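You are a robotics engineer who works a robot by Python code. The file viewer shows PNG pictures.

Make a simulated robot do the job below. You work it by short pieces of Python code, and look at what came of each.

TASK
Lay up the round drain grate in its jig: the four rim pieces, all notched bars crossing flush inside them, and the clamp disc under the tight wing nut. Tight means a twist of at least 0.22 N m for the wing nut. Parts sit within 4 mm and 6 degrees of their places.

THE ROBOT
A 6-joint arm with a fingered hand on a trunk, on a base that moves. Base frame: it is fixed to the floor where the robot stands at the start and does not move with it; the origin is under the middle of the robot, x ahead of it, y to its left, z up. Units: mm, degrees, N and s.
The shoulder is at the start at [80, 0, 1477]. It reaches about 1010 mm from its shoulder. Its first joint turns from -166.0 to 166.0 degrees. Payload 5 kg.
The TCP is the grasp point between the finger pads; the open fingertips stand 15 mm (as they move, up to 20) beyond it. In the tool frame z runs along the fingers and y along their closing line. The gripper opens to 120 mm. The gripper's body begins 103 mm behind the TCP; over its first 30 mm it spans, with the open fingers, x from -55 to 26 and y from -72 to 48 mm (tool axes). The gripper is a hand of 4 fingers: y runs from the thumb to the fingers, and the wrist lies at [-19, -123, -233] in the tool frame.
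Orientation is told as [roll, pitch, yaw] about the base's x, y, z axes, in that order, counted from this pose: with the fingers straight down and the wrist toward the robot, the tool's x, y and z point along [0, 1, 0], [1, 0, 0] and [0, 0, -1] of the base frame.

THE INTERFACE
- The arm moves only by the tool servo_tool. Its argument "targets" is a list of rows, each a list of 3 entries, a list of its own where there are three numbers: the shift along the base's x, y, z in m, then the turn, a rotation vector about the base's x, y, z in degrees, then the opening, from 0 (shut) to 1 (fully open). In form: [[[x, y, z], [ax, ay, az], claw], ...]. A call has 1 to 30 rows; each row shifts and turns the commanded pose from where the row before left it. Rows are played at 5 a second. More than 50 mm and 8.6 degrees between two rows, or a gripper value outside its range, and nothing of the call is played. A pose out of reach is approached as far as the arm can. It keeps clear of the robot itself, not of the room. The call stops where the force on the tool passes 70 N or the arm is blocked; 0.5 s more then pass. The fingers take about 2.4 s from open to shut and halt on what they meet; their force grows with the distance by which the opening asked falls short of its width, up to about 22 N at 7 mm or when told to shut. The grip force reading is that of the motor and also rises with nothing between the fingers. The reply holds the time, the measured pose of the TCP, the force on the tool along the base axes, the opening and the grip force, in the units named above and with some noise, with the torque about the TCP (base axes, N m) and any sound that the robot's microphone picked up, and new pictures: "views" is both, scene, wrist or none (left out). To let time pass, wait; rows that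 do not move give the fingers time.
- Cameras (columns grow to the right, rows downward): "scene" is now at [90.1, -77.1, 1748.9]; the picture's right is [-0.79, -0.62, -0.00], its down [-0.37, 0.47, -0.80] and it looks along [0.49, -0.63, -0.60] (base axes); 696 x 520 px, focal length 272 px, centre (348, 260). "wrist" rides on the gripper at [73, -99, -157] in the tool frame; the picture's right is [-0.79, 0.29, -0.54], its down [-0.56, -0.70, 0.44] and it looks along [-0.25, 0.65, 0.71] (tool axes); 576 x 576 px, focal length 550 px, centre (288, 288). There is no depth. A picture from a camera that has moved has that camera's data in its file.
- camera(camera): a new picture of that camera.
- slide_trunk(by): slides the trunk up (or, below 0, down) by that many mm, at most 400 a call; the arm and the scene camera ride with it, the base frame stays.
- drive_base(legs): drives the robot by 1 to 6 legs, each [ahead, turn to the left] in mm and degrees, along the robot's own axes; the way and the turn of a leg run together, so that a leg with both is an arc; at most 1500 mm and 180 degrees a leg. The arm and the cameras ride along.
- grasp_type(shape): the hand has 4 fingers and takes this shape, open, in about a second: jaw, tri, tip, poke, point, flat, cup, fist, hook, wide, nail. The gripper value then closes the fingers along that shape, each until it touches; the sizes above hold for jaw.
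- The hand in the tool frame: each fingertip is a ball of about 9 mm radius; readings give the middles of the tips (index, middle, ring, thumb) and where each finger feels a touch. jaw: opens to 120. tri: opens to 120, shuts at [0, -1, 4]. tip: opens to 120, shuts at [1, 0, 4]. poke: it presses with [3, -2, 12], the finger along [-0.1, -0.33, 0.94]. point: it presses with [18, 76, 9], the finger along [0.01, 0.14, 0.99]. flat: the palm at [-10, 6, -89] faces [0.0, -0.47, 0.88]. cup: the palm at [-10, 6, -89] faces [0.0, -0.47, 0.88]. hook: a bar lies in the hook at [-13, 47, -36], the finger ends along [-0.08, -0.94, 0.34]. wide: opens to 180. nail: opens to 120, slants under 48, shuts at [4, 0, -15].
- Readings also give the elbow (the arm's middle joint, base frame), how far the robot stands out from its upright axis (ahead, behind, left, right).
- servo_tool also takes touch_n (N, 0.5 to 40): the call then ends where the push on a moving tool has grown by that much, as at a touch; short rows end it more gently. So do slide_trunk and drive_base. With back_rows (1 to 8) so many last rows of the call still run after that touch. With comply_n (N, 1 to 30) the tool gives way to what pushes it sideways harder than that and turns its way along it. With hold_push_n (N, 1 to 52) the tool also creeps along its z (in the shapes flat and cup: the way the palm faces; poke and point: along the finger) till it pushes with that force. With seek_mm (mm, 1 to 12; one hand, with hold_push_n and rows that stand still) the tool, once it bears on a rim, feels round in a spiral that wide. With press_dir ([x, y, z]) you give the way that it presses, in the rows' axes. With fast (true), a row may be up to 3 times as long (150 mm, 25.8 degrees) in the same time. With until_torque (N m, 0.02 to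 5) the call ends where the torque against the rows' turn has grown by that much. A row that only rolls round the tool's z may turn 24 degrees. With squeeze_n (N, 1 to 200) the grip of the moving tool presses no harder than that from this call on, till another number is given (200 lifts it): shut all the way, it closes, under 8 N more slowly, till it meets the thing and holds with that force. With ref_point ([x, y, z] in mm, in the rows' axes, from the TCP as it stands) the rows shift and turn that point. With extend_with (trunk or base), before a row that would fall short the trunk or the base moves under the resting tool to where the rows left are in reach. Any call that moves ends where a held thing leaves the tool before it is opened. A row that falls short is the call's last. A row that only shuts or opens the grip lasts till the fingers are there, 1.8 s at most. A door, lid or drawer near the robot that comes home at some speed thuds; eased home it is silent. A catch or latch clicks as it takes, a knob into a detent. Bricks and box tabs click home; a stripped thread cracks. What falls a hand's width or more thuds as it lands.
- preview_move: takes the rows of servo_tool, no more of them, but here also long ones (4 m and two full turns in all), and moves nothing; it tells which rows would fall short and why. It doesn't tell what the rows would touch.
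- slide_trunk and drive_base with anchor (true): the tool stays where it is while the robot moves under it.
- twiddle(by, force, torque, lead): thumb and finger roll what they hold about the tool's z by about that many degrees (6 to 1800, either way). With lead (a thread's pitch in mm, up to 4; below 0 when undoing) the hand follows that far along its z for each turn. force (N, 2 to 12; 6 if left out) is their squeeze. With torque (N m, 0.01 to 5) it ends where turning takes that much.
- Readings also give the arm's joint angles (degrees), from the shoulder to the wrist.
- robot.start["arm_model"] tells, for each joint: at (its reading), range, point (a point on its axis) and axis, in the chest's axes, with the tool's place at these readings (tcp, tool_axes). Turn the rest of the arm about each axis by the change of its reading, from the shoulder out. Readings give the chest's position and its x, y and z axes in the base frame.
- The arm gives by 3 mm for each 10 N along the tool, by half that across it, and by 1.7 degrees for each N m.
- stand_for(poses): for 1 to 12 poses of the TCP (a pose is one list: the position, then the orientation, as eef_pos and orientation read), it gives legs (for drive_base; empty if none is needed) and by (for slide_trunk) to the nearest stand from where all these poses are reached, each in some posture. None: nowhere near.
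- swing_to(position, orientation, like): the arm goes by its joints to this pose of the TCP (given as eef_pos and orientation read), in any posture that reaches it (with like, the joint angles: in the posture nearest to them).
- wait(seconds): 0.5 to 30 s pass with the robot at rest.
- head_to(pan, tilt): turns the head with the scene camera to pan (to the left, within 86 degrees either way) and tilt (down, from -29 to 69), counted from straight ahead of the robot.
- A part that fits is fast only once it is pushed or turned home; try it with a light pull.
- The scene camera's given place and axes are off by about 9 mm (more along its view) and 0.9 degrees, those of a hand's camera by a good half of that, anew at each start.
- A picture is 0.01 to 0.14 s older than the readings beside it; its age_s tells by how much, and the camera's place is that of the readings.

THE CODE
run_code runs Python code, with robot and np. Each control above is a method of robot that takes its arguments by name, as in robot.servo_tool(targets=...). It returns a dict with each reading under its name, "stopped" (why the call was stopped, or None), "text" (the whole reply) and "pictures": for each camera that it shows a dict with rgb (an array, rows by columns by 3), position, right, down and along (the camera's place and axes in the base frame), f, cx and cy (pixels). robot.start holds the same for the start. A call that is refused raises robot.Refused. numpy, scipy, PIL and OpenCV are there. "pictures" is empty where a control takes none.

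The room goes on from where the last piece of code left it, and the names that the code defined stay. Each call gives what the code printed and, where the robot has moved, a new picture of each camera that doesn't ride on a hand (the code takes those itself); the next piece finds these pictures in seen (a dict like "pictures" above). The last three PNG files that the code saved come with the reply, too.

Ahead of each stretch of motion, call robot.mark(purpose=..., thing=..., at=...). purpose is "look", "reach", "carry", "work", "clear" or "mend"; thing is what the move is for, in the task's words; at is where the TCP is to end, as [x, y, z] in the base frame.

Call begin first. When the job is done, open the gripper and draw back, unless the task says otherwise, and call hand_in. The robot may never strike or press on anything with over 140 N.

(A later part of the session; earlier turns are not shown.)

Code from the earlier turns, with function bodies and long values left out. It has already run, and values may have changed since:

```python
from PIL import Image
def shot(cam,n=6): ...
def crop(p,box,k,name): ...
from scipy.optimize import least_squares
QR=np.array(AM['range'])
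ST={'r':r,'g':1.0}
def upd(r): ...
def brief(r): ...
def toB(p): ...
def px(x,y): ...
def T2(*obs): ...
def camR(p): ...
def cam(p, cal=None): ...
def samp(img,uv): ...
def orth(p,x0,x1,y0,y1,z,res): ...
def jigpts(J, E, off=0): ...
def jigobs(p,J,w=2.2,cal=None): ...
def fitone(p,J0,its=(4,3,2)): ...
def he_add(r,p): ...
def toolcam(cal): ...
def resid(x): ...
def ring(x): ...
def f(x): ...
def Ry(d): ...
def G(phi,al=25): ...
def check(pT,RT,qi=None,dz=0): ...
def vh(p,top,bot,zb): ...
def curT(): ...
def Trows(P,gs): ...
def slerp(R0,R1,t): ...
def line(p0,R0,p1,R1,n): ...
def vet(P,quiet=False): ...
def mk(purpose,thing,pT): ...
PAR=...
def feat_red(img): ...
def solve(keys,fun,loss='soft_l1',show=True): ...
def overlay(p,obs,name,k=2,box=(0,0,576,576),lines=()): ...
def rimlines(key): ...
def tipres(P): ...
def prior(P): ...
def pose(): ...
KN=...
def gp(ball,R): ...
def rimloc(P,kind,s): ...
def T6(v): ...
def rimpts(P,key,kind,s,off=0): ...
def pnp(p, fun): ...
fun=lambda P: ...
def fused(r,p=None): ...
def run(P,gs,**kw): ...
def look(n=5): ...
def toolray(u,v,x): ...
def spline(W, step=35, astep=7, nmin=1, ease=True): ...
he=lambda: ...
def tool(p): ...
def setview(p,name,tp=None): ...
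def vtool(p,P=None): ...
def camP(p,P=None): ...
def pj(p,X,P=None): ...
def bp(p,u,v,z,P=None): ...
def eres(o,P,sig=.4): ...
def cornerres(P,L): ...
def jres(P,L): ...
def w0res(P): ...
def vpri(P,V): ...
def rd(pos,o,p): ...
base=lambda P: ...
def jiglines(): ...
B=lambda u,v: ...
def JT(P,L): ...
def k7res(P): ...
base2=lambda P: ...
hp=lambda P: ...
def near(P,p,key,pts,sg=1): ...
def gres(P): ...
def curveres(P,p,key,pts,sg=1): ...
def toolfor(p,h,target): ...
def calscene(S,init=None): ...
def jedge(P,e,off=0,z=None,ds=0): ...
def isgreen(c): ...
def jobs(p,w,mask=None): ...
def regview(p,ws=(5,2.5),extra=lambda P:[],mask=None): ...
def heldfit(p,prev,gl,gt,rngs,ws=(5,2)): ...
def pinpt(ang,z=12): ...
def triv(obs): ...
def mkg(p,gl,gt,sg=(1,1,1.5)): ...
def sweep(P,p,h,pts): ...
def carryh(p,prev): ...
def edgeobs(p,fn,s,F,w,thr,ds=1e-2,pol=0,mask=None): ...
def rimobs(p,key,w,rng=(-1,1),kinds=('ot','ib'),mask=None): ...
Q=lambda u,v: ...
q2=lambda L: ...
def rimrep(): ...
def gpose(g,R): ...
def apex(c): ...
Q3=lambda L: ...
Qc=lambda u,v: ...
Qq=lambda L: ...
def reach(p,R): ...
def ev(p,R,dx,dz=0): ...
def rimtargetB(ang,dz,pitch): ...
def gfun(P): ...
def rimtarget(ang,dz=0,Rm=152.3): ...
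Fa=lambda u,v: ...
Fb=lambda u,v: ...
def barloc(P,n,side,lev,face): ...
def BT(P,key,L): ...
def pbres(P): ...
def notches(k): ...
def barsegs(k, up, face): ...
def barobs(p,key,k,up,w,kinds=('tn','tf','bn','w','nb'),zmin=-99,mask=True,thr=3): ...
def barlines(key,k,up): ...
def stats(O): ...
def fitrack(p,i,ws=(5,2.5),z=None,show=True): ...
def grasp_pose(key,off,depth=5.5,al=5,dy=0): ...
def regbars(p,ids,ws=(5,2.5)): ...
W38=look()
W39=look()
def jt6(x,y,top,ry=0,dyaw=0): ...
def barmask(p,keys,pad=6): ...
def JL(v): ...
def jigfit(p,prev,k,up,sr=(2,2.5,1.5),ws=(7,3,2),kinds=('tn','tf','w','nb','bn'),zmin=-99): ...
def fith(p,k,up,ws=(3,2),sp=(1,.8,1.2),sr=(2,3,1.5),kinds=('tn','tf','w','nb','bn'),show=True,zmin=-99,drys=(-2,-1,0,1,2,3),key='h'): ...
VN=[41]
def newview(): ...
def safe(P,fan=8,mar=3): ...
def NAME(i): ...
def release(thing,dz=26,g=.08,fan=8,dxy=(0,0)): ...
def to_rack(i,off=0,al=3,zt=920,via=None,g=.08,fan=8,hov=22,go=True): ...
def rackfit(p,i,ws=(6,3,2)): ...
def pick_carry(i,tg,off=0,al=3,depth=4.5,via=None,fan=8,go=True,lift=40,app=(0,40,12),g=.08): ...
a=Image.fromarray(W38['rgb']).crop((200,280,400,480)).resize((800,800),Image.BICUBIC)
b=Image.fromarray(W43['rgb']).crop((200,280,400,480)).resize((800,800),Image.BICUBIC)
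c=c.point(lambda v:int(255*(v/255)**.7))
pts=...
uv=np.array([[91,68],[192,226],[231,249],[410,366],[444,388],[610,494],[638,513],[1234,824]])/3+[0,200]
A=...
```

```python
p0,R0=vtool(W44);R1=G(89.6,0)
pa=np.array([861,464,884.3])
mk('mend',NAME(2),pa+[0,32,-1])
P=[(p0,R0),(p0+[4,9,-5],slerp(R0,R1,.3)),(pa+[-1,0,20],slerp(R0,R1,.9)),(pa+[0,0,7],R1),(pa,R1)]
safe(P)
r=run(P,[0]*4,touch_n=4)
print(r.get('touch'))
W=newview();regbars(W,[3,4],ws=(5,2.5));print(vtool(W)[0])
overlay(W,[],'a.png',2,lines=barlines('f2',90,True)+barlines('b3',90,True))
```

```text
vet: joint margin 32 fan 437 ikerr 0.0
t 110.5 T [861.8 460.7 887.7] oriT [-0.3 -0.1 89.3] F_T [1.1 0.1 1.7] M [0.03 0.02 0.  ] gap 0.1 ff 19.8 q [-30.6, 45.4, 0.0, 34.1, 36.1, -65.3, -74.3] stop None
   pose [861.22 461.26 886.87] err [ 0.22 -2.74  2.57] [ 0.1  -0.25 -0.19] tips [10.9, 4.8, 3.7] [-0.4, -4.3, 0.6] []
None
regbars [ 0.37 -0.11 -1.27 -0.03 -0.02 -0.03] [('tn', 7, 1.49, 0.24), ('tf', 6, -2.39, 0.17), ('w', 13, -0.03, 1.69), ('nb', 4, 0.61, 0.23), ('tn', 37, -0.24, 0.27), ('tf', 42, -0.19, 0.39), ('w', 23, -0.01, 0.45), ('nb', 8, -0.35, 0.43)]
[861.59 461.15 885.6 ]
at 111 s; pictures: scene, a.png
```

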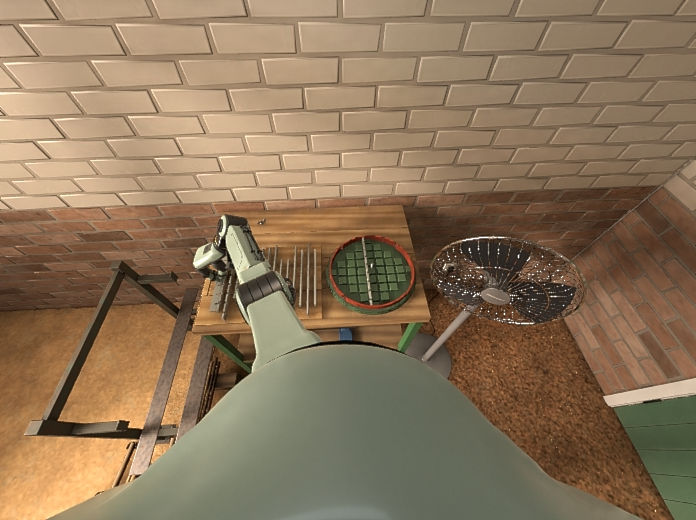

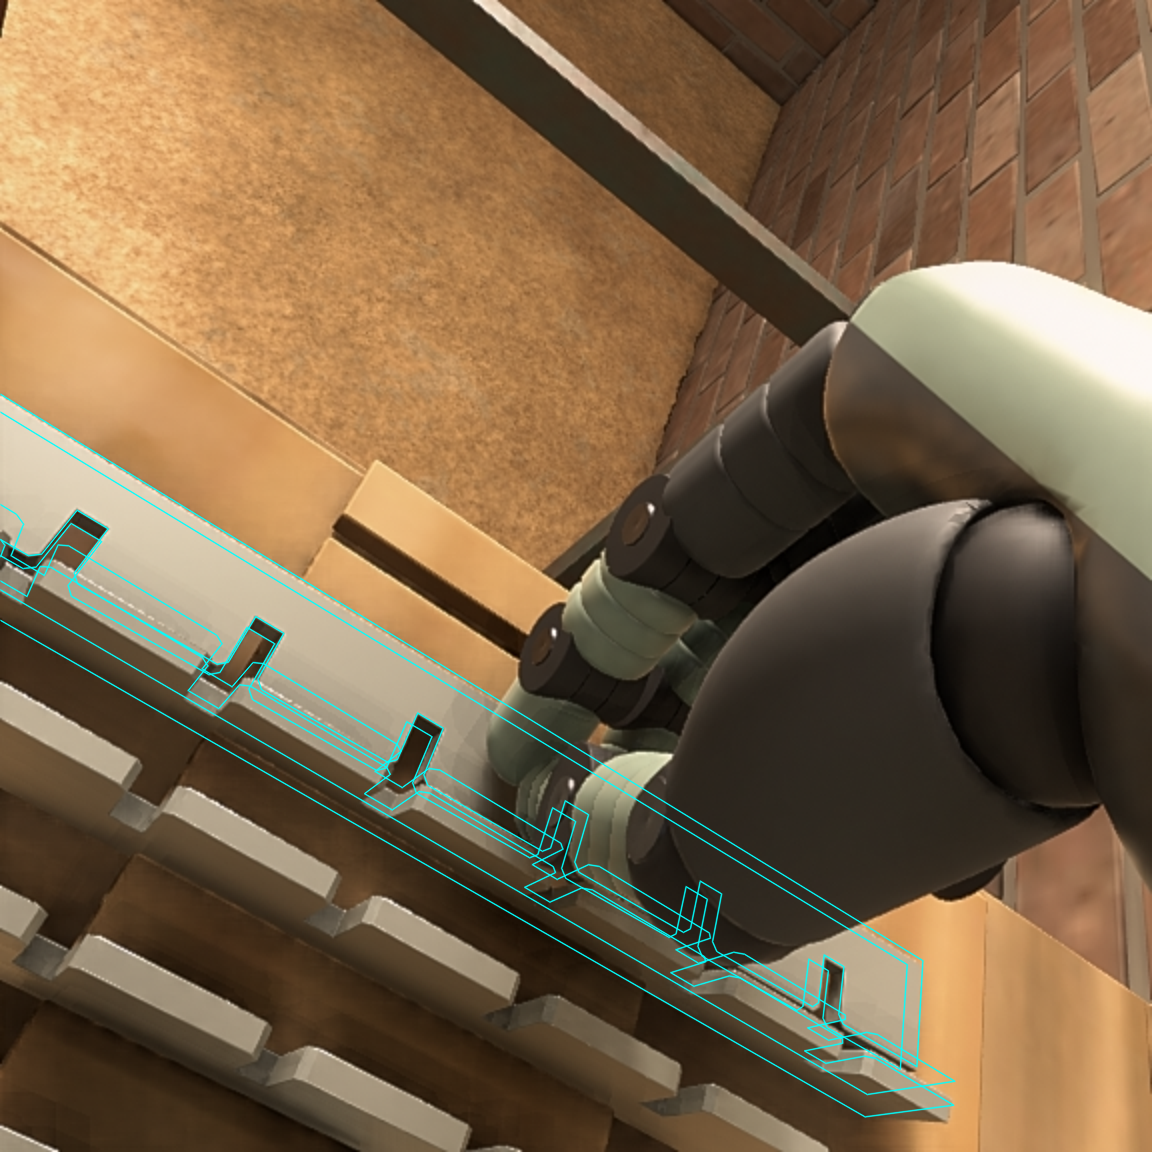

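```python
p0,R0=ST['pose']
P=[(p0,R0),(p0+[0,3,-2],R0),(p0+[0,3,-3],R0),(p0+[0,3,-3],R0),(p0+[0,3,-3],R0)]+[(p0+[0,3+d,-3],R0) for d in(4,11,18,25,30,33)]
r=run(P,[0]*(len(P)-1),hold_push_n=5)
W=newview();regbars(W,[3,4],ws=(5,2.5));print(vtool(W)[0])
overlay(W,[],'a.png',2,lines=barlines('f2',90,True)+barlines('b3',90,True))
```

```text
t 112.8 T [861.1 492.3 883.7] oriT [ 0.1 -0.2 89.3] F_T [-0.1 -0.5 -0.3] M [ 0.03 -0.01  0.02] gap 0.0 ff 19.7 q [-32.9, 55.6, 0.0, 12.4, 40.0, -55.2, -80.2] stop None
   pose [860.14 492.12 883.76] err [-1.08 -5.14 -0.11] [ 0.1   0.46 -0.03] tips [10.9, 4.8, 3.7] [-0.4, -4.3, 0.6] ['out of reach, approached as far as the arm can: row 9 (row 9: the arm is stretched; short by 2.0 mm and 0.0 degrees)']
regbars [-0.12 -0.71 -0.05 -0.02 -0.05  0.05] [('tn', 32, 0.08, 0.18), ('tf', 38, 0.09, 0.45), ('w', 22, -0.17, 0.3), ('nb', 6, 0.15, 0.3), ('tn', 11, -0.2, 0.1), ('tf', 16, 0.11, 0.13), ('w', 11, -0.01, 0.32), ('nb', 3, -0.97, 0.06)]
[860.02 491.41 883.7 ]
at 113 s; pictures: scene, a.png
```

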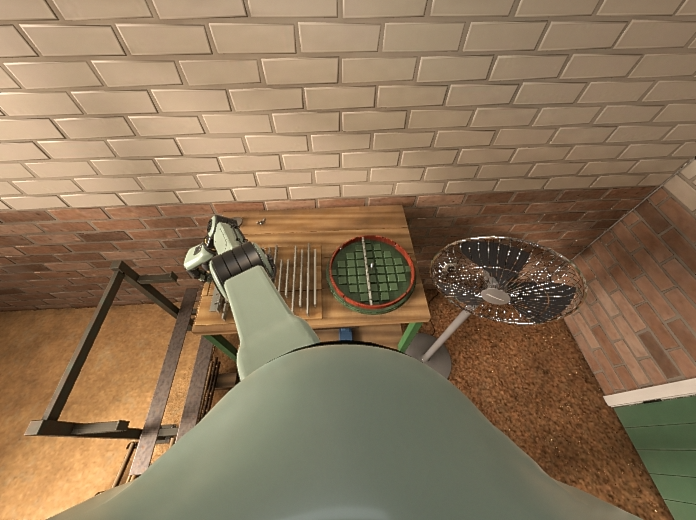

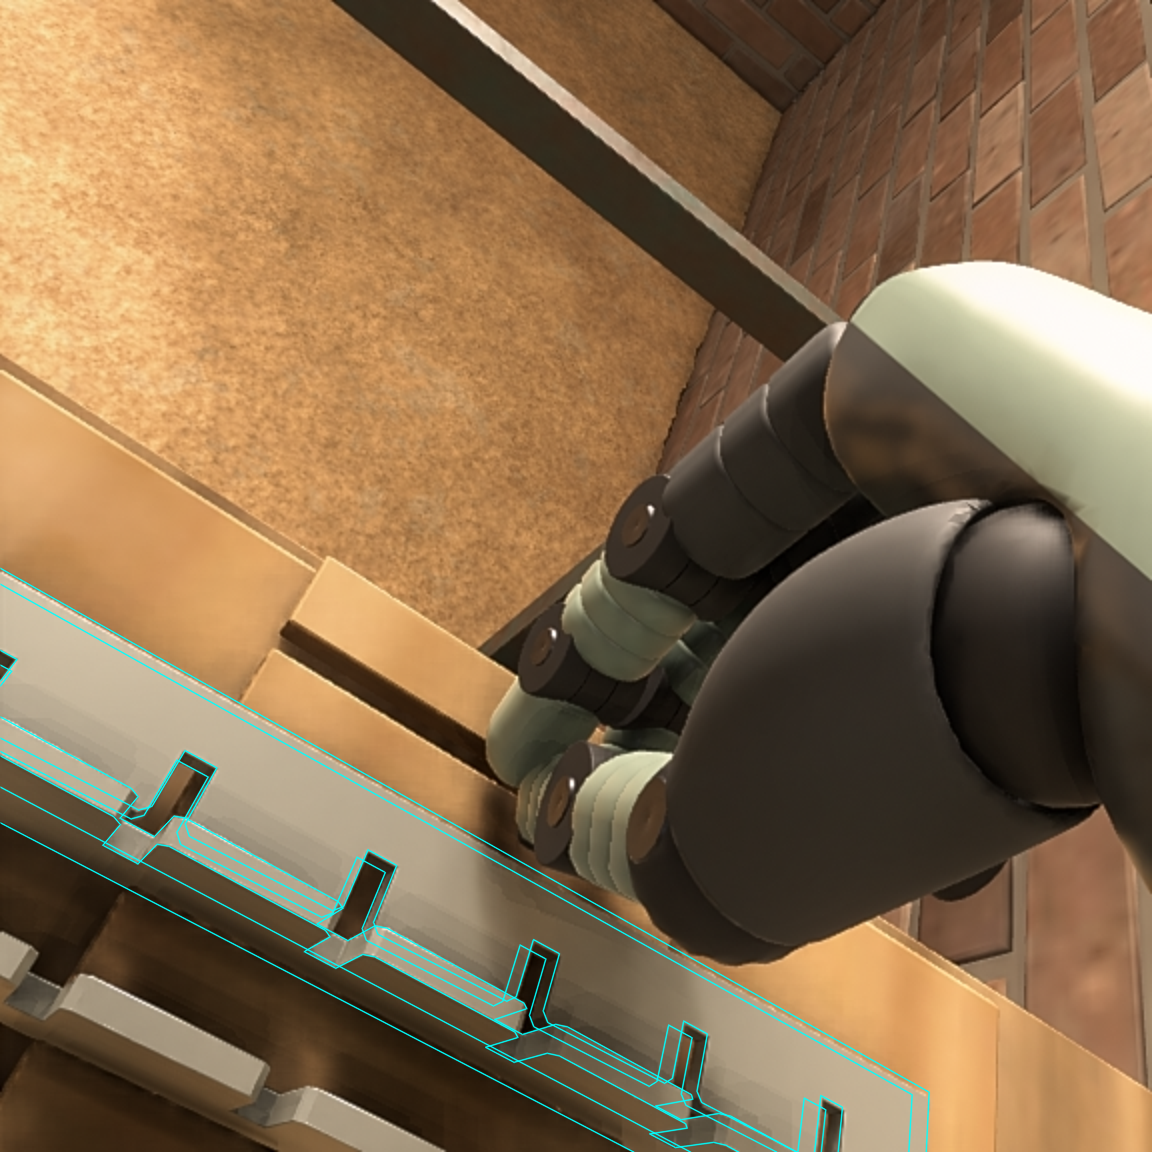

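```python
def Gp(beta): return Ry(-(90-beta))@G(0,0)
print(Gp(20))
poses={'b2drag':([861,500,880],G(89.6,0),[-30,40,0,50,30,-60,-70]),
'b2drag5':([861,500,880],G(89.6,5),[-30,40,0,50,30,-60,-70]),
'b3':([848,446,884],G(89.6,2),[-30,40,0,50,30,-60,-70]),
'b16':([846,120,925],G(89.6,2),[0,30,0,70,30,-90,-90]),
'+54':([861,-32,888],G(89.6,2),[20,30,0,60,40,-100,-108]),
'+54hi':([861,-32,930],G(89.6,2),[20,30,0,60,40,-100,-108]),
'-18':([879,-104,888],G(-90.4,5),[0,30,0,60,-40,-100,90]),
'-126':([861,-212,895],G(-90.4,8),[0,30,0,60,-40,-100,90]),
'u-126':([735,-86,930],G(0,2),[10,0,0,100,0,-100,0]),
'u+126':([987,-86,888],G(0,2),[10,0,0,100,0,-100,0]),
'lay':([725,231,900],G(0,0),[-20,0,0,100,0,-100,0]),
'pinch20':([718,231,887],Gp(20),[-20,0,0,100,0,0,0]),
'pinch35':([718,231,887],Gp(35),[-20,0,0,100,0,0,0]),
'disc':([1160,465,860],G(30,10),[-20,40,0,50,0,-60,0]),
'nut':([1148,352,870],G(20,10),[-20,40,0,50,0,-60,0])}
print(QR)
for dx,dz in[(0,0),(0,-80),(0,-150),(60,0),(60,-80),(130,0),(130,-150),(130,-250)]:
    print('dx',dx,'dz',dz)
    for k,(p,R,qi) in poses.items():
        q,e,m,c,el=check(np.array(p,float)-[dx,0,0],R,qi,dz);print('   %-8s'%k,np.round(q[[0,1,3,4,5,6]]),'e%.0f m%.0f'%(e,m),np.round(el+[dx,0,0]))
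```

```text
10.] e100 m10 [ 641.  178. 1287.]
dx 0 dz -80
   b2drag   [-34.  47.  44.  33. -73. -65.] e0 m42 [ 584.  208. 1147.]
   b2drag5  [-35.  43.  52.  30. -72. -64.] e0 m43 [ 565.  203. 1124.]
   b3       [-30.  38.  62.  32. -81. -64.] e0 m34 [ 552.  172. 1098.]
   b16      [   1.   29.   85.   40. -110.  -80.] e0 m5 [ 531.   27. 1058.]
   +54      [  16.   35.   68.   38. -110.  -99.] e0 m5 [ 551.  -41. 1085.]
   +54hi    [  16.   36.   73.   40. -115.  -95.] e0 m0 [ 557.  -43. 1090.]
   -18      [  -1.   31.   75.  -39. -105.   75.] e0 m10 [ 544.   36. 1067.]
   -126     [   9.   32.   73.  -39. -101.   65.] e0 m14 [ 547.  -10. 1074.]
   u-126    [ 21.   1. 126.  13. -92. -21.] e0 m21 [345.  28. 991.]
   u+126    [ 11.  31.  75.   8. -69. -16.] e0 m46 [ 537.  -13. 1067.]
   lay      [-33.  -1. 122. -17. -88.  24.] e0 m25 [330.  63. 989.]
   pinch20  [  -51.   -17.    89. -1025.    58.  1026.] e0 m-861 [244. -14. 997.]
   pinch35  [   -51.    -21.    103. -15940.    -48.  15942.] e0 m-15776 [ 229.  -30. 1002.]
   disc     [-31.  62.  12. -11. -28.   1.] e118 m10 [ 641.  217. 1241.]
   nut      [-25.  62.  12. -15. -32.   7.] e69 m10 [ 656.  184. 1242.]
dx 0 dz -150
   b2drag   [-34.  47.  56.  32. -83. -58.] e0 m32 [ 584.  208. 1077.]
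   b2drag5  [-35.  44.  62.  29. -82. -59.] e0 m33 [ 569.  205. 1059.]
   b3       [-30.  39.  71.  32. -90. -58.] e0 m25 [ 561.  176. 1036.]
   b16      [   1.   32.   91.   43. -117.  -73.] e0 m-2 [ 553.   25. 1004.]
   +54      [  16.   37.   76.   41. -118.  -92.] e0 m-3 [ 562.  -45. 1025.]
   +54hi    [  16.   39.   79.   43. -122.  -87.] e0 m-7 [ 573.  -48. 1035.]
   -18      [  -1.   33.   83.  -41. -113.   68.] e0 m2 [ 559.   35. 1008.]
   -126     [   9.   35.   81.  -40. -109.   59.] e0 m6 [ 561.  -14. 1016.]
   u-126    [  21.    8.  132.   14. -105.  -18.] e0 m10 [387.   8. 929.]
   u+126    [ 10.  34.  82.   7. -79. -14.] e0 m36 [ 551.  -16. 1009.]
   lay      [ -33.    4.  130.  -17. -100.   20.] e0 m15 [364.  82. 924.]
   pinch20  [  -51.   -21.   103. -6778.    52.  6774.] e0 m-6614 [229. -30. 932.]
   pinch35  [   -51.    -22.    116. -15929.    -47.  15926.] e0 m-15765 [222. -37. 935.]
   disc     [-31.  67.  12. -10. -33.  -1.] e96 m10 [ 651.  223. 1202.]
   nut      [-25.  67.  12. -13. -38.   5.] e48 m10 [ 667.  189. 1206.]
dx 60 dz 0
   b2drag   [-36.  37.  49.  33. -68. -65.] e0 m47 [ 596.  196. 1175.]
   b2drag5  [-38.  33.  56.  30. -66. -65.] e0 m49 [ 576.  190. 1158.]
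   b3       [-33.  28.  65.  32. -74. -65.] e0 m41 [ 560.  157. 1136.]
   b16      [   2.   18.   89.   38. -105.  -86.] e0 m10 [ 521.   32. 1100.]
   +54      [  18.   25.   71.   36. -106. -105.] e0 m9 [ 554.  -28. 1123.]
   +54hi    [  18.   25.   78.   38. -112. -100.] e0 m3 [ 556.  -29. 1125.]
   -18      [ -1.  20.  79. -38. -99.  79.] e0 m16 [ 539.   38. 1108.]
   -126     [ 11.  22.  77. -38. -95.  68.] e0 m20 [ 545.   -1. 1114.]
   u-126    [ 26. -11. 123.  16. -79. -29.] e0 m24 [ 328.   68. 1070.]
   u+126    [ 12.  21.  78.   9. -63. -18.] e0 m52 [ 536.   -2. 1110.]
   lay      [-38. -12. 119. -20. -76.  34.] e0 m28 [ 324.   22. 1070.]
   pinch20  [  -64.   -15.    71. -1022.    77.  1033.] e0 m-861 [ 327.  -13. 1074.]
   pinch35  [   -64.    -21.     89. -15944.    -63.  15956.] e0 m-15784 [ 307.  -49. 1083.]
   disc     [-33.  56.  12. -15. -24.   7.] e105 m10 [ 679.  220. 1283.]
   nut      [-27.  56.  12. -19. -28.  13.] e55 m10 [ 694.  187. 1281.]
dx 60 dz -80
   b2drag   [-36.  36.  64.  31. -80. -57.] e0 m35 [ 592.  194. 1091.]
   b2drag5  [-38.  33.  69.  28. -78. -58.] e0 m37 [ 576.  189. 1078.]
   b3       [-33.  29.  78.  31. -85. -58.] e0 m30 [ 564.  160. 1059.]
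   b16      [   2.   21.   98.   41. -114.  -77.] e0 m1 [ 541.   30. 1029.]
   +54      [  18.   26.   83.   39. -116.  -96.] e0 m-1 [ 561.  -31. 1048.]
   +54hi    [  18.   28.   87.   42. -121.  -92.] e0 m-6 [ 570.  -35. 1054.]
   -18      [  -1.   22.   89.  -40. -109.   71.] e0 m6 [ 551.   38. 1034.]
   -126     [  11.   24.   88.  -39. -104.   60.] e0 m11 [ 556.   -4. 1040.]
   u-126    [ 26.  -6. 133.  16. -93. -25.] e0 m14 [358.  51. 988.]
   u+126    [ 12.  22.  89.   8. -75. -16.] e0 m40 [ 546.   -5. 1035.]
   lay      [-38.  -8. 130. -20. -90.  29.] e0 m17 [346.  37. 988.]
   pinch20  [  -64.   -22.    92. -2098.    70.  2100.] e0 m-1934 [ 304.  -53. 1005.]
   pinch35  [   -64.    -26.    106. -15938.    -61.  15942.] e0 m-15774 [ 292.  -74. 1013.]
   disc     [-33.  62.  12. -13. -31.   4.] e73 m10 [ 693.  228. 1238.]
   nut      [-27.  62.  12. -16. -36.  10.] e23 m10 [ 710.  195. 1239.]
dx 130 dz 0
   b2drag   [-40.  26.  68.  30. -72. -57.] e0 m43 [ 604.  174. 1128.]
   b2drag5  [-42.  23.  72.  27. -70. -57.] e0 m45 [ 588.  168. 1118.]
   b3       [-37.  18.  81.  30. -77. -59.] e0 m38 [ 571.  138. 1103.]
   b16      [   3.    8.  102.   39. -108.  -84.] e0 m7 [ 526.   37. 1079.]
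   +54      [  21.   15.   86.   37. -112. -104.] e0 m3 [ 562.  -12. 1094.]
   +54hi    [  21.   16.   92.   39. -117. -100.] e0 m-2 [ 567.  -14. 1096.]
   -18      [  -0.   10.   93.  -38. -102.   76.] e0 m13 [ 542.   41. 1083.]
   -126     [ 13.  12.  91. -38. -97.  64.] e0 m18 [ 551.   11. 1087.]
   u-126    [ 35. -20. 130.  21. -80. -38.] e0 m17 [ 354.  112. 1080.]
   u+126    [ 15.  11.  92.  10. -67. -20.] e0 m48 [ 542.   11. 1084.]
   lay      [-48. -20. 125. -25. -78.  43.] e0 m22 [ 359.  -23. 1081.]
   pinch20  [ -86.  -18.   73. -649.   93.  666.] e0 m-494 [ 419.  -42. 1078.]
   pinch35  [   -86.    -24.     91. -15935.    -83.  15954.] e0 m-15782 [ 413.  -82. 1090.]
   disc     [-35.  55.  12. -18. -27.  11.] e56 m10 [ 737.  233. 1276.]
   nut      [-29.  55.  12. -22. -32.  17.] e4 m10 [ 753.  200. 1274.]
dx 130 dz -150
   b2drag   [-40.  30.  88.  29. -93. -46.] e0 m22 [622. 187. 992.]
   b2drag5  [-42.  28.  91.  26. -91. -47.] e0 m24 [609. 184. 984.]
   b3       [-37.  24.  99.  29. -97. -47.] e0 m18 [599. 156. 969.]
   b16      [   3.   17.  117.   48. -126.  -65.] e0 m-11 [588.  29. 949.]
   +54      [  21.   21.  104.   47. -130.  -86.] e0 m-15 [598. -28. 960.]
   +54hi    [  21.   24.  107.   51. -134.  -80.] e0 m-19 [615. -36. 971.]
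   -18      [  -0.   17.  110.  -45. -120.   59.] e0 m-5 [587.  38. 948.]
   -126     [  13.   19.  108.  -42. -115.   48.] e0 m-0 [594.  -2. 954.]
   u-126    [  35.   -6.  149.   22. -110.  -26.] e0 m-2 [427.  53. 918.]
   u+126    [ 15.  18. 109.  10. -91. -16.] e0 m24 [584.  -3. 950.]
   lay      [ -48.  -10.  145.  -26. -105.   30.] e0 m2 [410.  26. 919.]
   pinch20  [   -86.    -29.    108. -15948.    -85.  15943.] e0 m-15784 [ 409. -112.  951.]
   pinch35  [   -86.    -31.    121. -15932.    -82.  15930.] e0 m-15768 [ 407. -125.  957.]
   disc     [-36.  66.  12. -13. -42.   5.] e2 m10 [ 764.  251. 1199.]
   nut      [-29.  45.  57. -12. -66.   3.] e0 m49 [ 718.  184. 1067.]
dx 130 dz -250
   b2drag   [ -40.   36.   94.   30. -104.  -39.] e0 m11 [651. 209. 921.]
   b2drag5  [ -42.   34.   98.   26. -103.  -41.] e0 m12 [640. 208. 913.]
   b3       [ -37.   31.  105.   31. -109.  -40.] e0 m6 [638. 180. 899.]
   b16      [   3.   28.  122.   59. -135.  -49.] e0 m-20 [654.  21. 884.]
   +54      [  21.   29.  110.   58. -139.  -70.] e0 m-24 [643. -49. 890.]
   +54hi    [  21.   33.  111.   64. -141.  -62.] e0 m-26 [665. -59. 908.]
   -18      [  -0.   26.  117.  -53. -131.   45.] e0 m-16 [643.  34. 876.]
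   -126     [  13.   28.  114.  -48. -126.   36.] e0 m-11 [646. -18. 884.]
   u-126    [  35.   13.  156.   29. -133.  -13.] e0 m-18 [531. -31. 838.]
   u+126    [  15.   26.  116.   10. -106.  -14.] e0 m9 [636. -20. 879.]
   lay      [ -48.    6.  154.  -32. -127.   17.] e0 m-12 [493. 106. 826.]
   pinch20  [   -86.    -31.    126. -16306.    -80.  16287.] e0 m-16142 [ 406. -127.  858.]
   pinch35  [  -86.   -30.   138. -1169.   -81.  1153.] e0 m-1005 [ 408. -121.  855.]
   disc     [-36.  61.  40. -10. -64.  -1.] e0 m38 [ 752.  244. 1064.]
   nut      [-29.  49.  67. -11. -79.   1.] e0 m36 [734. 191. 990.]
at 113 s; pictures: none, as the robot has not moved
```

```python
def chain(P,dz=0,dx=0,q=None):
    q=np.array(ST['r']['joint angles']) if q is None else q
    for k,(p,R) in enumerate(P):
        q,e,m,c,el=check(p-[dx,0,0],R,q,dz)
        if k%3==0 or k==len(P)-1: print('   ',np.round(p),np.round(q[[0,1,3,4,5,6]]),'e%.0f m%.0f'%(e,m),np.round(el))
for y in(382,231):
  for dz in(0,-50):
    print(y,dz)
    P=spline([(np.array([850,480,920.]),G(89.6,5)),(np.array([725,y,900.]),G(0,0)),(np.array([690,y,905.]),Gp(45)),(np.array([718,y,887.]),Gp(20))],astep=8)
    chain(P,dz)
S=shot('scene');crop(S,(170,190,450,350),5,'a.png')
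for u,v in[(194,331),(300,327),(425,321)]:print(bp(S,u,v,848.9))
```

```text
382 0
    [850. 480. 920.] [-34.  39.  52.  31. -70. -67.] e0 m45 [ 552.  189. 1185.]
    [823. 459. 916.] [-35.  27.  72.  22. -68. -43.] e0 m47 [ 492.  163. 1133.]
    [792. 434. 911.] [-39.  18.  86.   6. -66. -14.] e0 m49 [ 434.  140. 1101.]
    [760. 409. 906.] [-44.  11.  94. -11. -69.  15.] e0 m46 [ 393.  125. 1086.]
    [728. 384. 900.] [-50.   8.  97. -25. -78.  43.] e0 m37 [ 370.  118. 1080.]
    [709. 382. 902.] [-60.  -0.  98. -50. -67.  64.] e0 m48 [ 322.   78. 1069.]
    [691. 382. 905.] [-70.  -4.  87. -83. -65.  93.] e0 m50 [ 307.   58. 1068.]
    [714. 382. 890.] [ -69.    5.   56. -114.  -76.  126.] e0 m39 [ 333.  113. 1074.]
    [718. 382. 887.] [ -68.    8.   47. -119.  -80.  132.] e0 m35 [ 344.  134. 1079.]
382 -50
    [850. 480. 920.] [-34.  39.  61.  30. -77. -63.] e0 m38 [ 551.  189. 1134.]
    [823. 459. 916.] [-35.  28.  79.  21. -75. -40.] e0 m40 [ 496.  165. 1086.]
    [792. 434. 911.] [-39.  19.  92.   6. -74. -13.] e0 m41 [ 441.  145. 1055.]
    [760. 409. 906.] [-44.  13. 100. -11. -77.  14.] e0 m38 [ 401.  132. 1039.]
    [728. 384. 900.] [-50.  10. 104. -25. -86.  40.] e0 m29 [ 378.  126. 1032.]
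    [709. 382. 902.] [-60.   0. 106. -48. -72.  57.] e0 m41 [ 325.   82. 1020.]
    [691. 382. 905.] [-70.  -5.  97. -79. -67.  84.] e0 m48 [ 304.   51. 1018.]
    [714. 382. 890.] [ -69.    0.   71. -112.  -71.  116.] e0 m44 [ 319.   83. 1020.]
    [718. 382. 887.] [ -68.    2.   65. -117.  -74.  121.] e0 m41 [ 326.   96. 1021.]
231 0
    [850. 480. 920.] [-34.  39.  52.  31. -70. -67.] e0 m45 [ 552.  189. 1185.]
    [823. 427. 916.] [-32.  25.  76.  23. -70. -45.] e0 m45 [ 484.  146. 1123.]
    [792. 364. 911.] [-32.  12.  93.  11. -69. -21.] e0 m46 [ 414.  107. 1088.]
    [760. 301. 906.] [-32.   3. 104.  -3. -70.   3.] e0 m43 [ 355.   76. 1072.]
    [728. 237. 900.] [-33.  -4. 112. -16. -74.  26.] e0 m35 [ 310.   52. 1068.]
    [709. 231. 902.] [-42. -16. 113. -41. -53.  50.] e0 m34 [ 242.    1. 1075.]
    [691. 231. 905.] [-54. -22. 102. -86. -49.  94.] e0 m44 [ 229.  -39. 1084.]
    [714. 231. 890.] [ -52.  -13.   74. -126.  -63.  133.] e0 m38 [ 264.    6. 1072.]
    [718. 231. 887.] [ -51.  -11.   68. -131.  -67.  139.] e0 m33 [ 276.   20. 1070.]
231 -50
    [850. 480. 920.] [-34.  39.  61.  30. -77. -63.] e0 m38 [ 551.  189. 1134.]
    [823. 427. 916.] [-32.  26.  83.  22. -78. -42.] e0 m37 [ 489.  149. 1077.]
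    [792. 364. 911.] [-32.  14. 100.  10. -77. -20.] e0 m38 [ 423.  112. 1041.]
    [760. 301. 906.] [-32.   5. 111.  -3. -78.   2.] e0 m36 [ 367.   82. 1024.]
    [728. 237. 900.] [-33.  -2. 118. -16. -82.  24.] e0 m29 [ 322.   59. 1018.]
    [709. 231. 902.] [-42. -16. 121. -37. -60.  43.] e0 m26 [ 245.    3. 1024.]
    [691. 231. 905.] [-54. -23. 112. -79. -50.  84.] e0 m35 [ 222.  -46. 1037.]
    [714. 231. 890.] [ -52.  -17.   87. -121.  -58.  125.] e0 m43 [ 246.  -15. 1027.]
    [718. 231. 887.] [ -51.  -15.   82. -127.  -61.  131.] e0 m37 [ 254.   -3. 1024.]
[689.39 532.72 848.9 ]
[678.65 183.63 848.9 ]
[ 670.25 -236.88  848.9 ]
at 113 s; pictures: a.png
```

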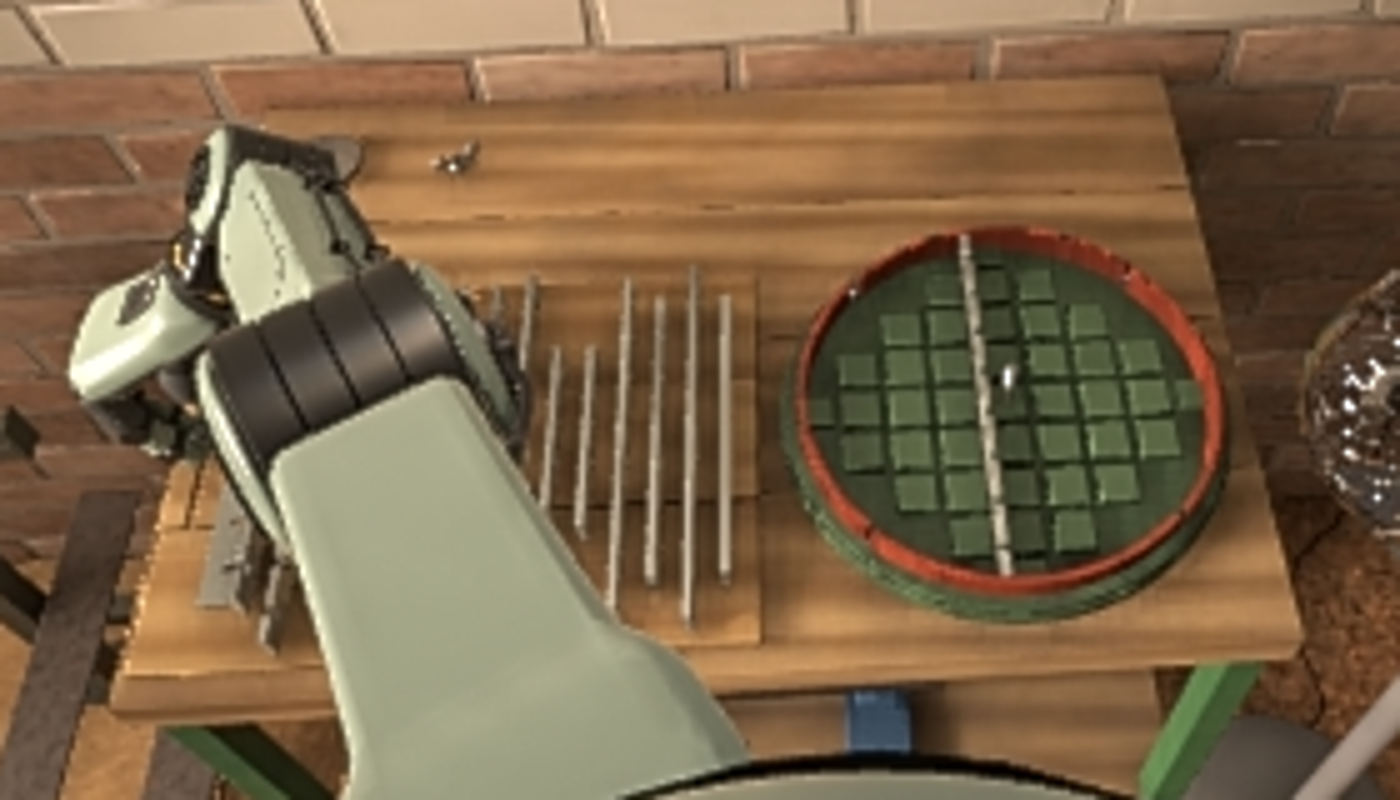

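```python
p0,R0=vtool(ST['w']);R1=G(89.6,2)
mk('mend',NAME(2),[861,497,883])
P=[(p0,R0),(p0+[0,-6,5],R0),(np.array([861,470,891.]),R1),(np.array([861,465.5,890.]),R1)]
safe(P);r=run(P,[0]*3)
r=upd(robot.slide_trunk(by=-50,anchor=True));brief(r);print(r['chest position'],r['trunk travel left (down, up)'],[l for l in r['text'].split('\n') if l.split(':')[0] not in KN])
W=newview();print(W['tp'][0]);ST['pose']=W['tp'];regbars(W,[4],ws=(5,2.5));print(vtool(W)[0])
overlay(W,[],'a.png',2,lines=barlines('f2',90,True)+barlines('b3',90,True))
```

```text
vet: joint margin 10 fan 451 ikerr 0.1
t 113.9 T [860.4 468.6 889.7] oriT [-2.1 -0.3 89.8] F_T [-0.9 -0.9 -0.7] M [ 0.02 -0.   -0.01] gap 0.0 ff 20.0 q [-31.3, 44.0, 0.0, 37.5, 35.1, -65.2, -73.7] stop None
   pose [861.23 468.02 889.66] err [ 0.23  2.52 -0.34] [ 0.2  -0.11  0.18] tips [10.9, 4.8, 3.7] [-0.4, -4.3, 0.6] []
t 115.3 T [860.9 468.7 889.9] oriT [-2.1 -0.2 89.8] F_T [-0.5 -0.3  0.8] M [ 0.01 -0.01 -0.02] gap 0.0 ff 20.0 q [-31.3, 41.8, 0.0, 50.0, 32.9, -73.8, -67.4] stop None
[171.7, -151.6, 1427.5] [-706.0, 134.0] []
[861.51 468.09 889.45]
regbars [ 0.36 -0.93  0.08 -0.   -0.02  0.05] [('tn', 31, -0.03, 0.25), ('tf', 36, 0.13, 0.2), ('w', 20, 0.0, 0.13), ('nb', 6, -0.17, 0.18)]
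[861.88 467.16 889.53]
at 115 s; pictures: scene, a.png
```

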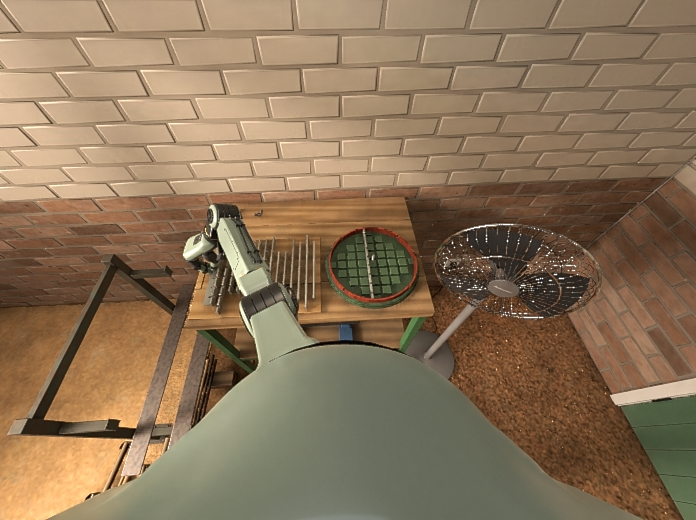

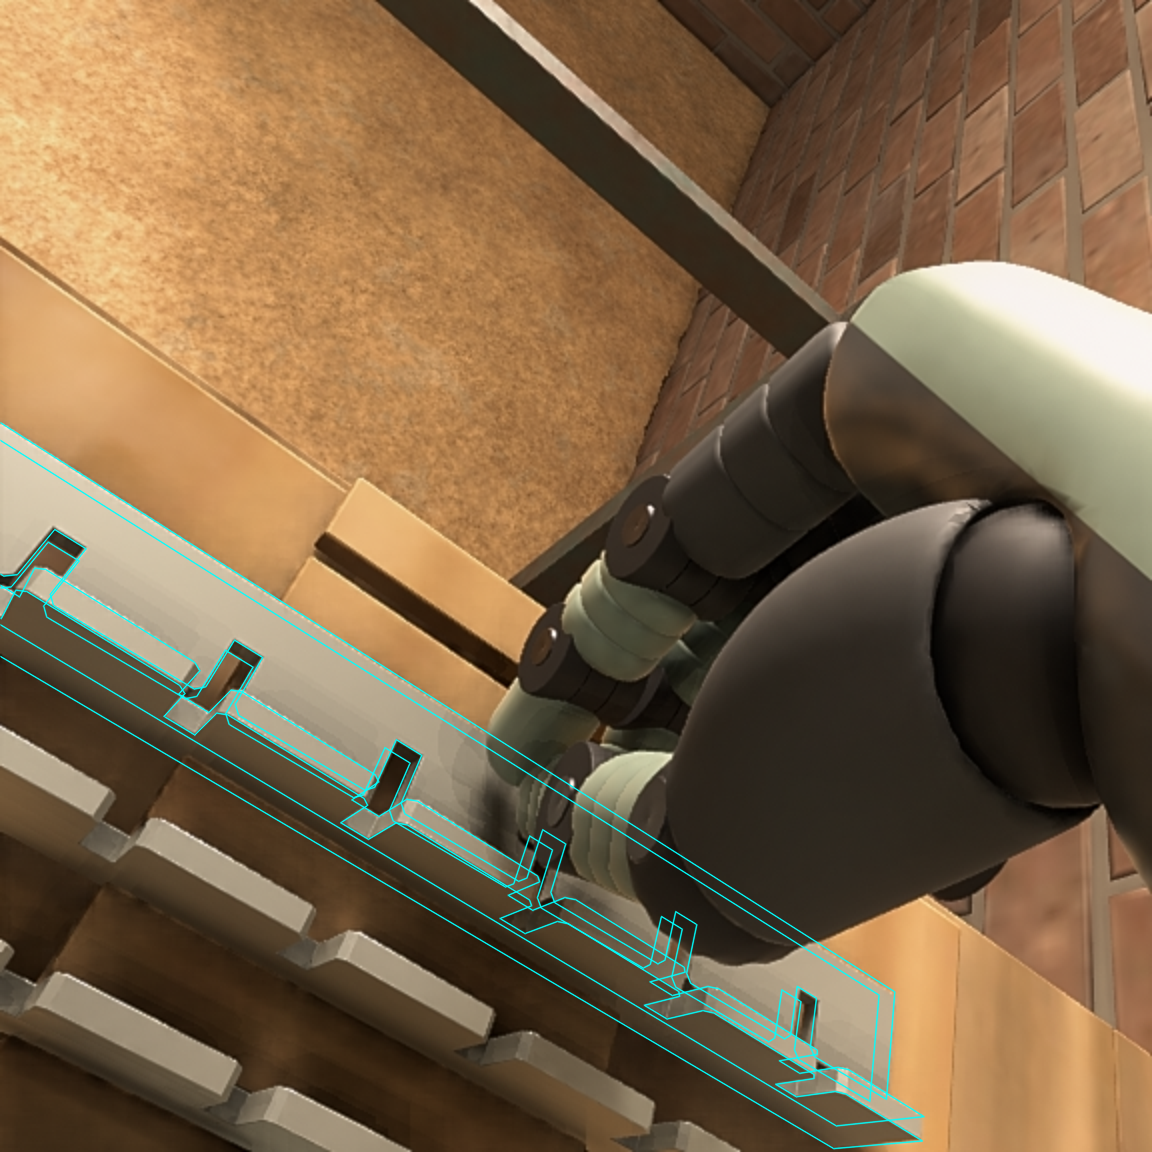

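```python
p0,R0=vtool(ST['w'])
P=[(p0,R0)]+[(np.array([861.3,464.7,z]),R0) for z in(886.5,884,882,880,878.5)]
r=run(P,[0]*5,touch_n=5);print(r.get('touch'))
```

```text
t 116.6 T [862.5 465.1 885.8] oriT [-2.1 -0.2 89.8] F_T [0.3 0.  0. ] M [-0.01 -0.    0.01] gap 0.0 ff 20.2 q [-31.2, 41.7, 0.0, 49.7, 33.0, -73.6, -67.8] stop stopped in row 4: the force on the tool changed by as much as was asked; the commanded pose now lies on the row's line, as far along as the tool got
   pose [861.9  465.56 886.23] err [0.6  0.86 7.73] [0.04 0.04 0.01] tips [10.9, 4.8, 3.7] [-0.4, -4.3, 0.6] ["stopped in row 4: the force on the tool changed by as much as was asked; the commanded pose now lies on the row's line, as far along as the tool got"]
None
at 117 s; pictures: scene
```

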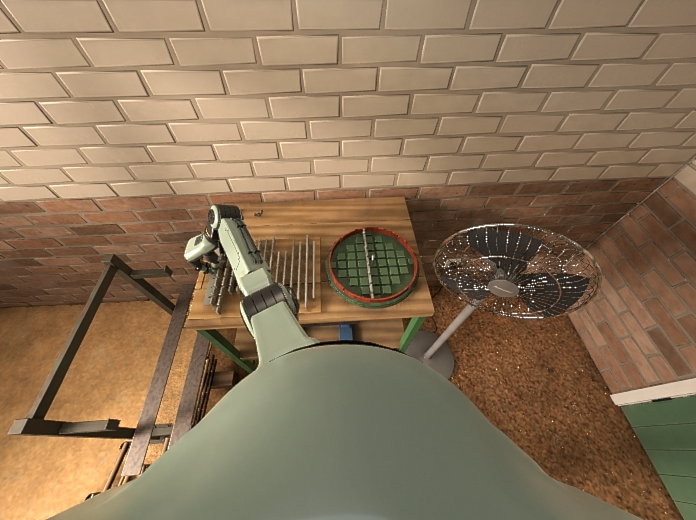

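```python
p0,R0=ST['pose']
P=[(p0,R0)]+[(p0+[0,0,-3],R0)]*4+[(p0+[0,d,-3],R0) for d in(2,4,6)]
r=run(P,[0]*(len(P)-1),hold_push_n=10)
W=newview();regbars(W,[3,4],ws=(5,2.5));print(vtool(W)[0])
overlay(W,[],'a.png',2,lines=barlines('f2',90,True)+barlines('b3',90,True))
```

```text
t 118.4 T [862.4 470.4 885.9] oriT [-2.1 -0.2 89.7] F_T [ 1.3 -3.2  9.5] M [-0.    0.05  0.04] gap 0.2 ff 19.5 q [-31.5, 42.4, 0.0, 48.1, 33.2, -72.6, -68.0] stop None
   pose [862.25 470.79 885.65] err [ 0.35 -0.78  2.42] [ 0.06 -0.01 -0.02] tips [9.8, 2.7, 3.5] [-0.4, -4.3, 0.6] []
regbars [-0.09 -1.05 -0.17 -0.03 -0.09 -0.01] [('tn', 39, -0.0, 0.18), ('tf', 35, 0.32, 0.3), ('w', 21, -0.15, 0.2), ('nb', 8, 0.05, 0.27), ('tn', 31, -0.09, 0.26), ('tf', 33, -0.07, 0.12), ('w', 16, 0.03, 0.32), ('nb', 5, -0.31, 0.37)]
[862.16 469.73 885.48]
at 118 s; pictures: scene, a.png
```

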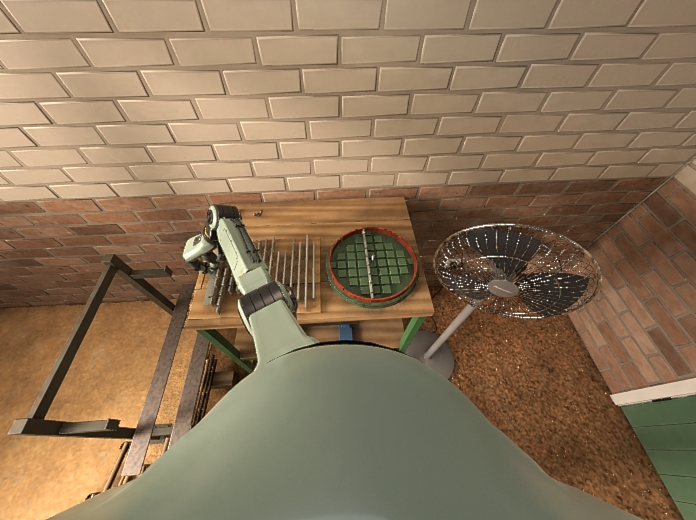

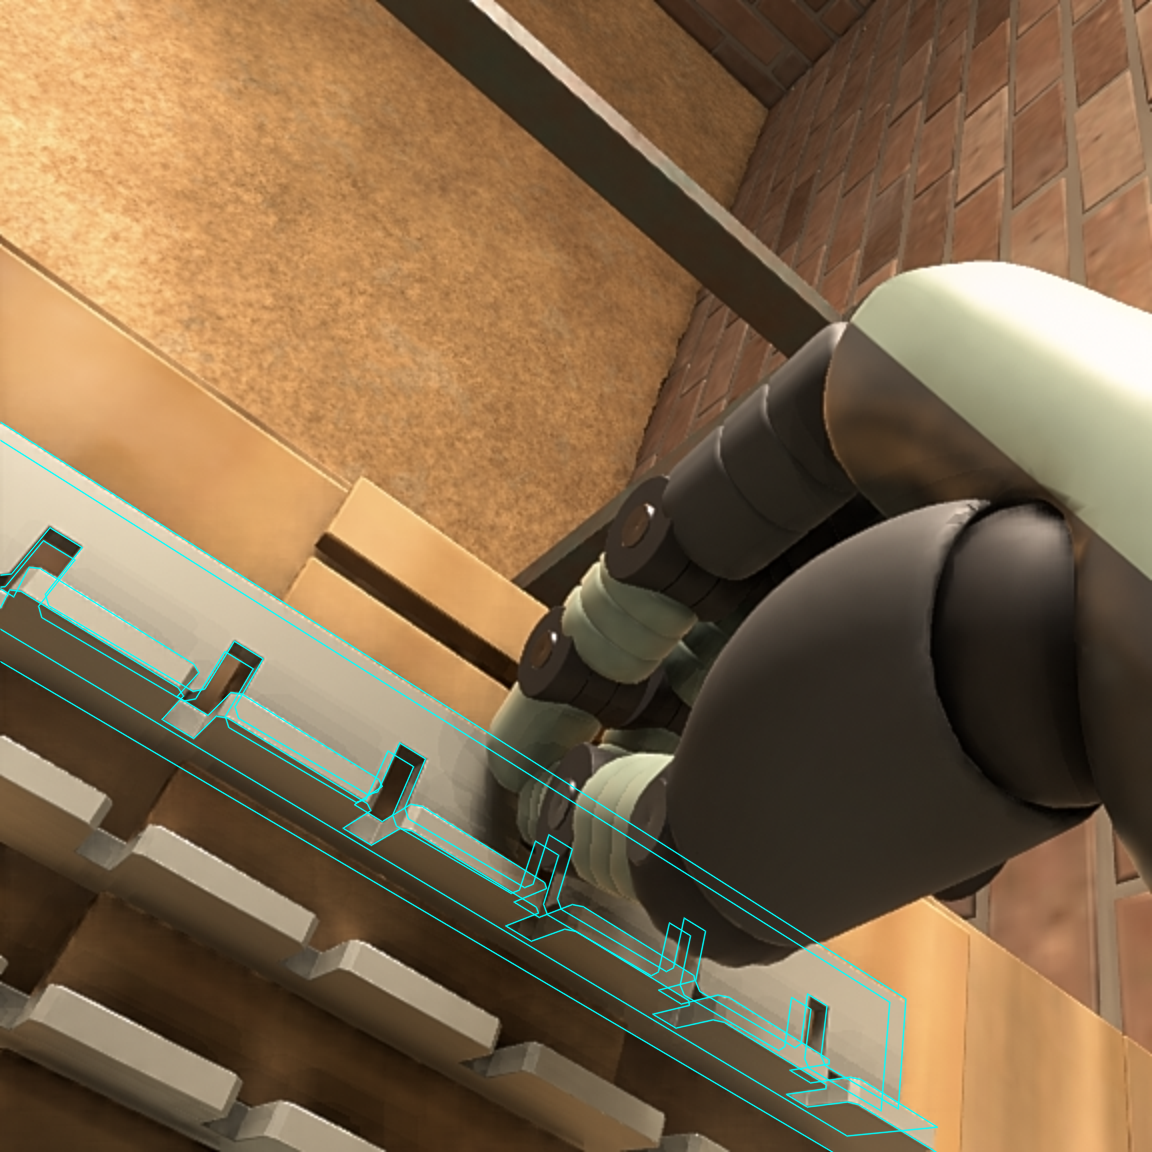

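```python
p0,R0=vtool(ST['w']);R1=G(89.6,-8)
MID=np.array([-11.3,3.7,2.1])
pa=np.array([721,461.5,871.9])-R1@MID;print(pa)
mk('mend',NAME(2),pa+[33,48,0])
P=[(p0,R0)]+spline([(p0+[0,0,10],R0),(p0+[-30,0,18],R0),(pa+[0,6,24],R1),(pa+[0,0,10],R1)],step=35)
safe(P);r=run(P,[0]*(len(P)-1))
W=newview();regbars(W,[3,4],ws=(5,2.5));print(vtool(W)[0])
overlay(W,[],'a.png',2,lines=barlines('f2',90,True)+barlines('b3',90,True))
```

```text
[710.08 457.88 875.55]
vet: joint margin 26 fan 438 ikerr 0.0
t 120.1 T [710.2 457.8 879.3] oriT [ 8.   0.4 89.4] F_T [-0.2  0.2  0.1] M [0.01 0.   0.01] gap 0.0 ff 20.0 q [-36.1, 23.8, 0.0, 79.1, 34.3, -87.3, -51.5] stop None
   pose [709.71 458.21 879.66] err [-0.37  0.34 -5.89] [-0.33 -0.02 -0.16] tips [10.6, 3.8, 3.6] [-0.4, -4.3, 0.6] []
regbars [ 0.11  0.16  0.27 -0.01 -0.05 -0.12] [('tn', 18, 0.04, 0.23), ('tf', 16, 0.11, 0.24), ('w', 12, -0.22, 0.14), ('nb', 4, -0.08, 0.15), ('tn', 20, -0.01, 0.31), ('tf', 20, -0.01, 0.16), ('w', 12, 0.15, 0.34), ('nb', 4, -0.34, 0.25)]
[709.82 458.37 879.93]
at 120 s; pictures: scene, a.png
```

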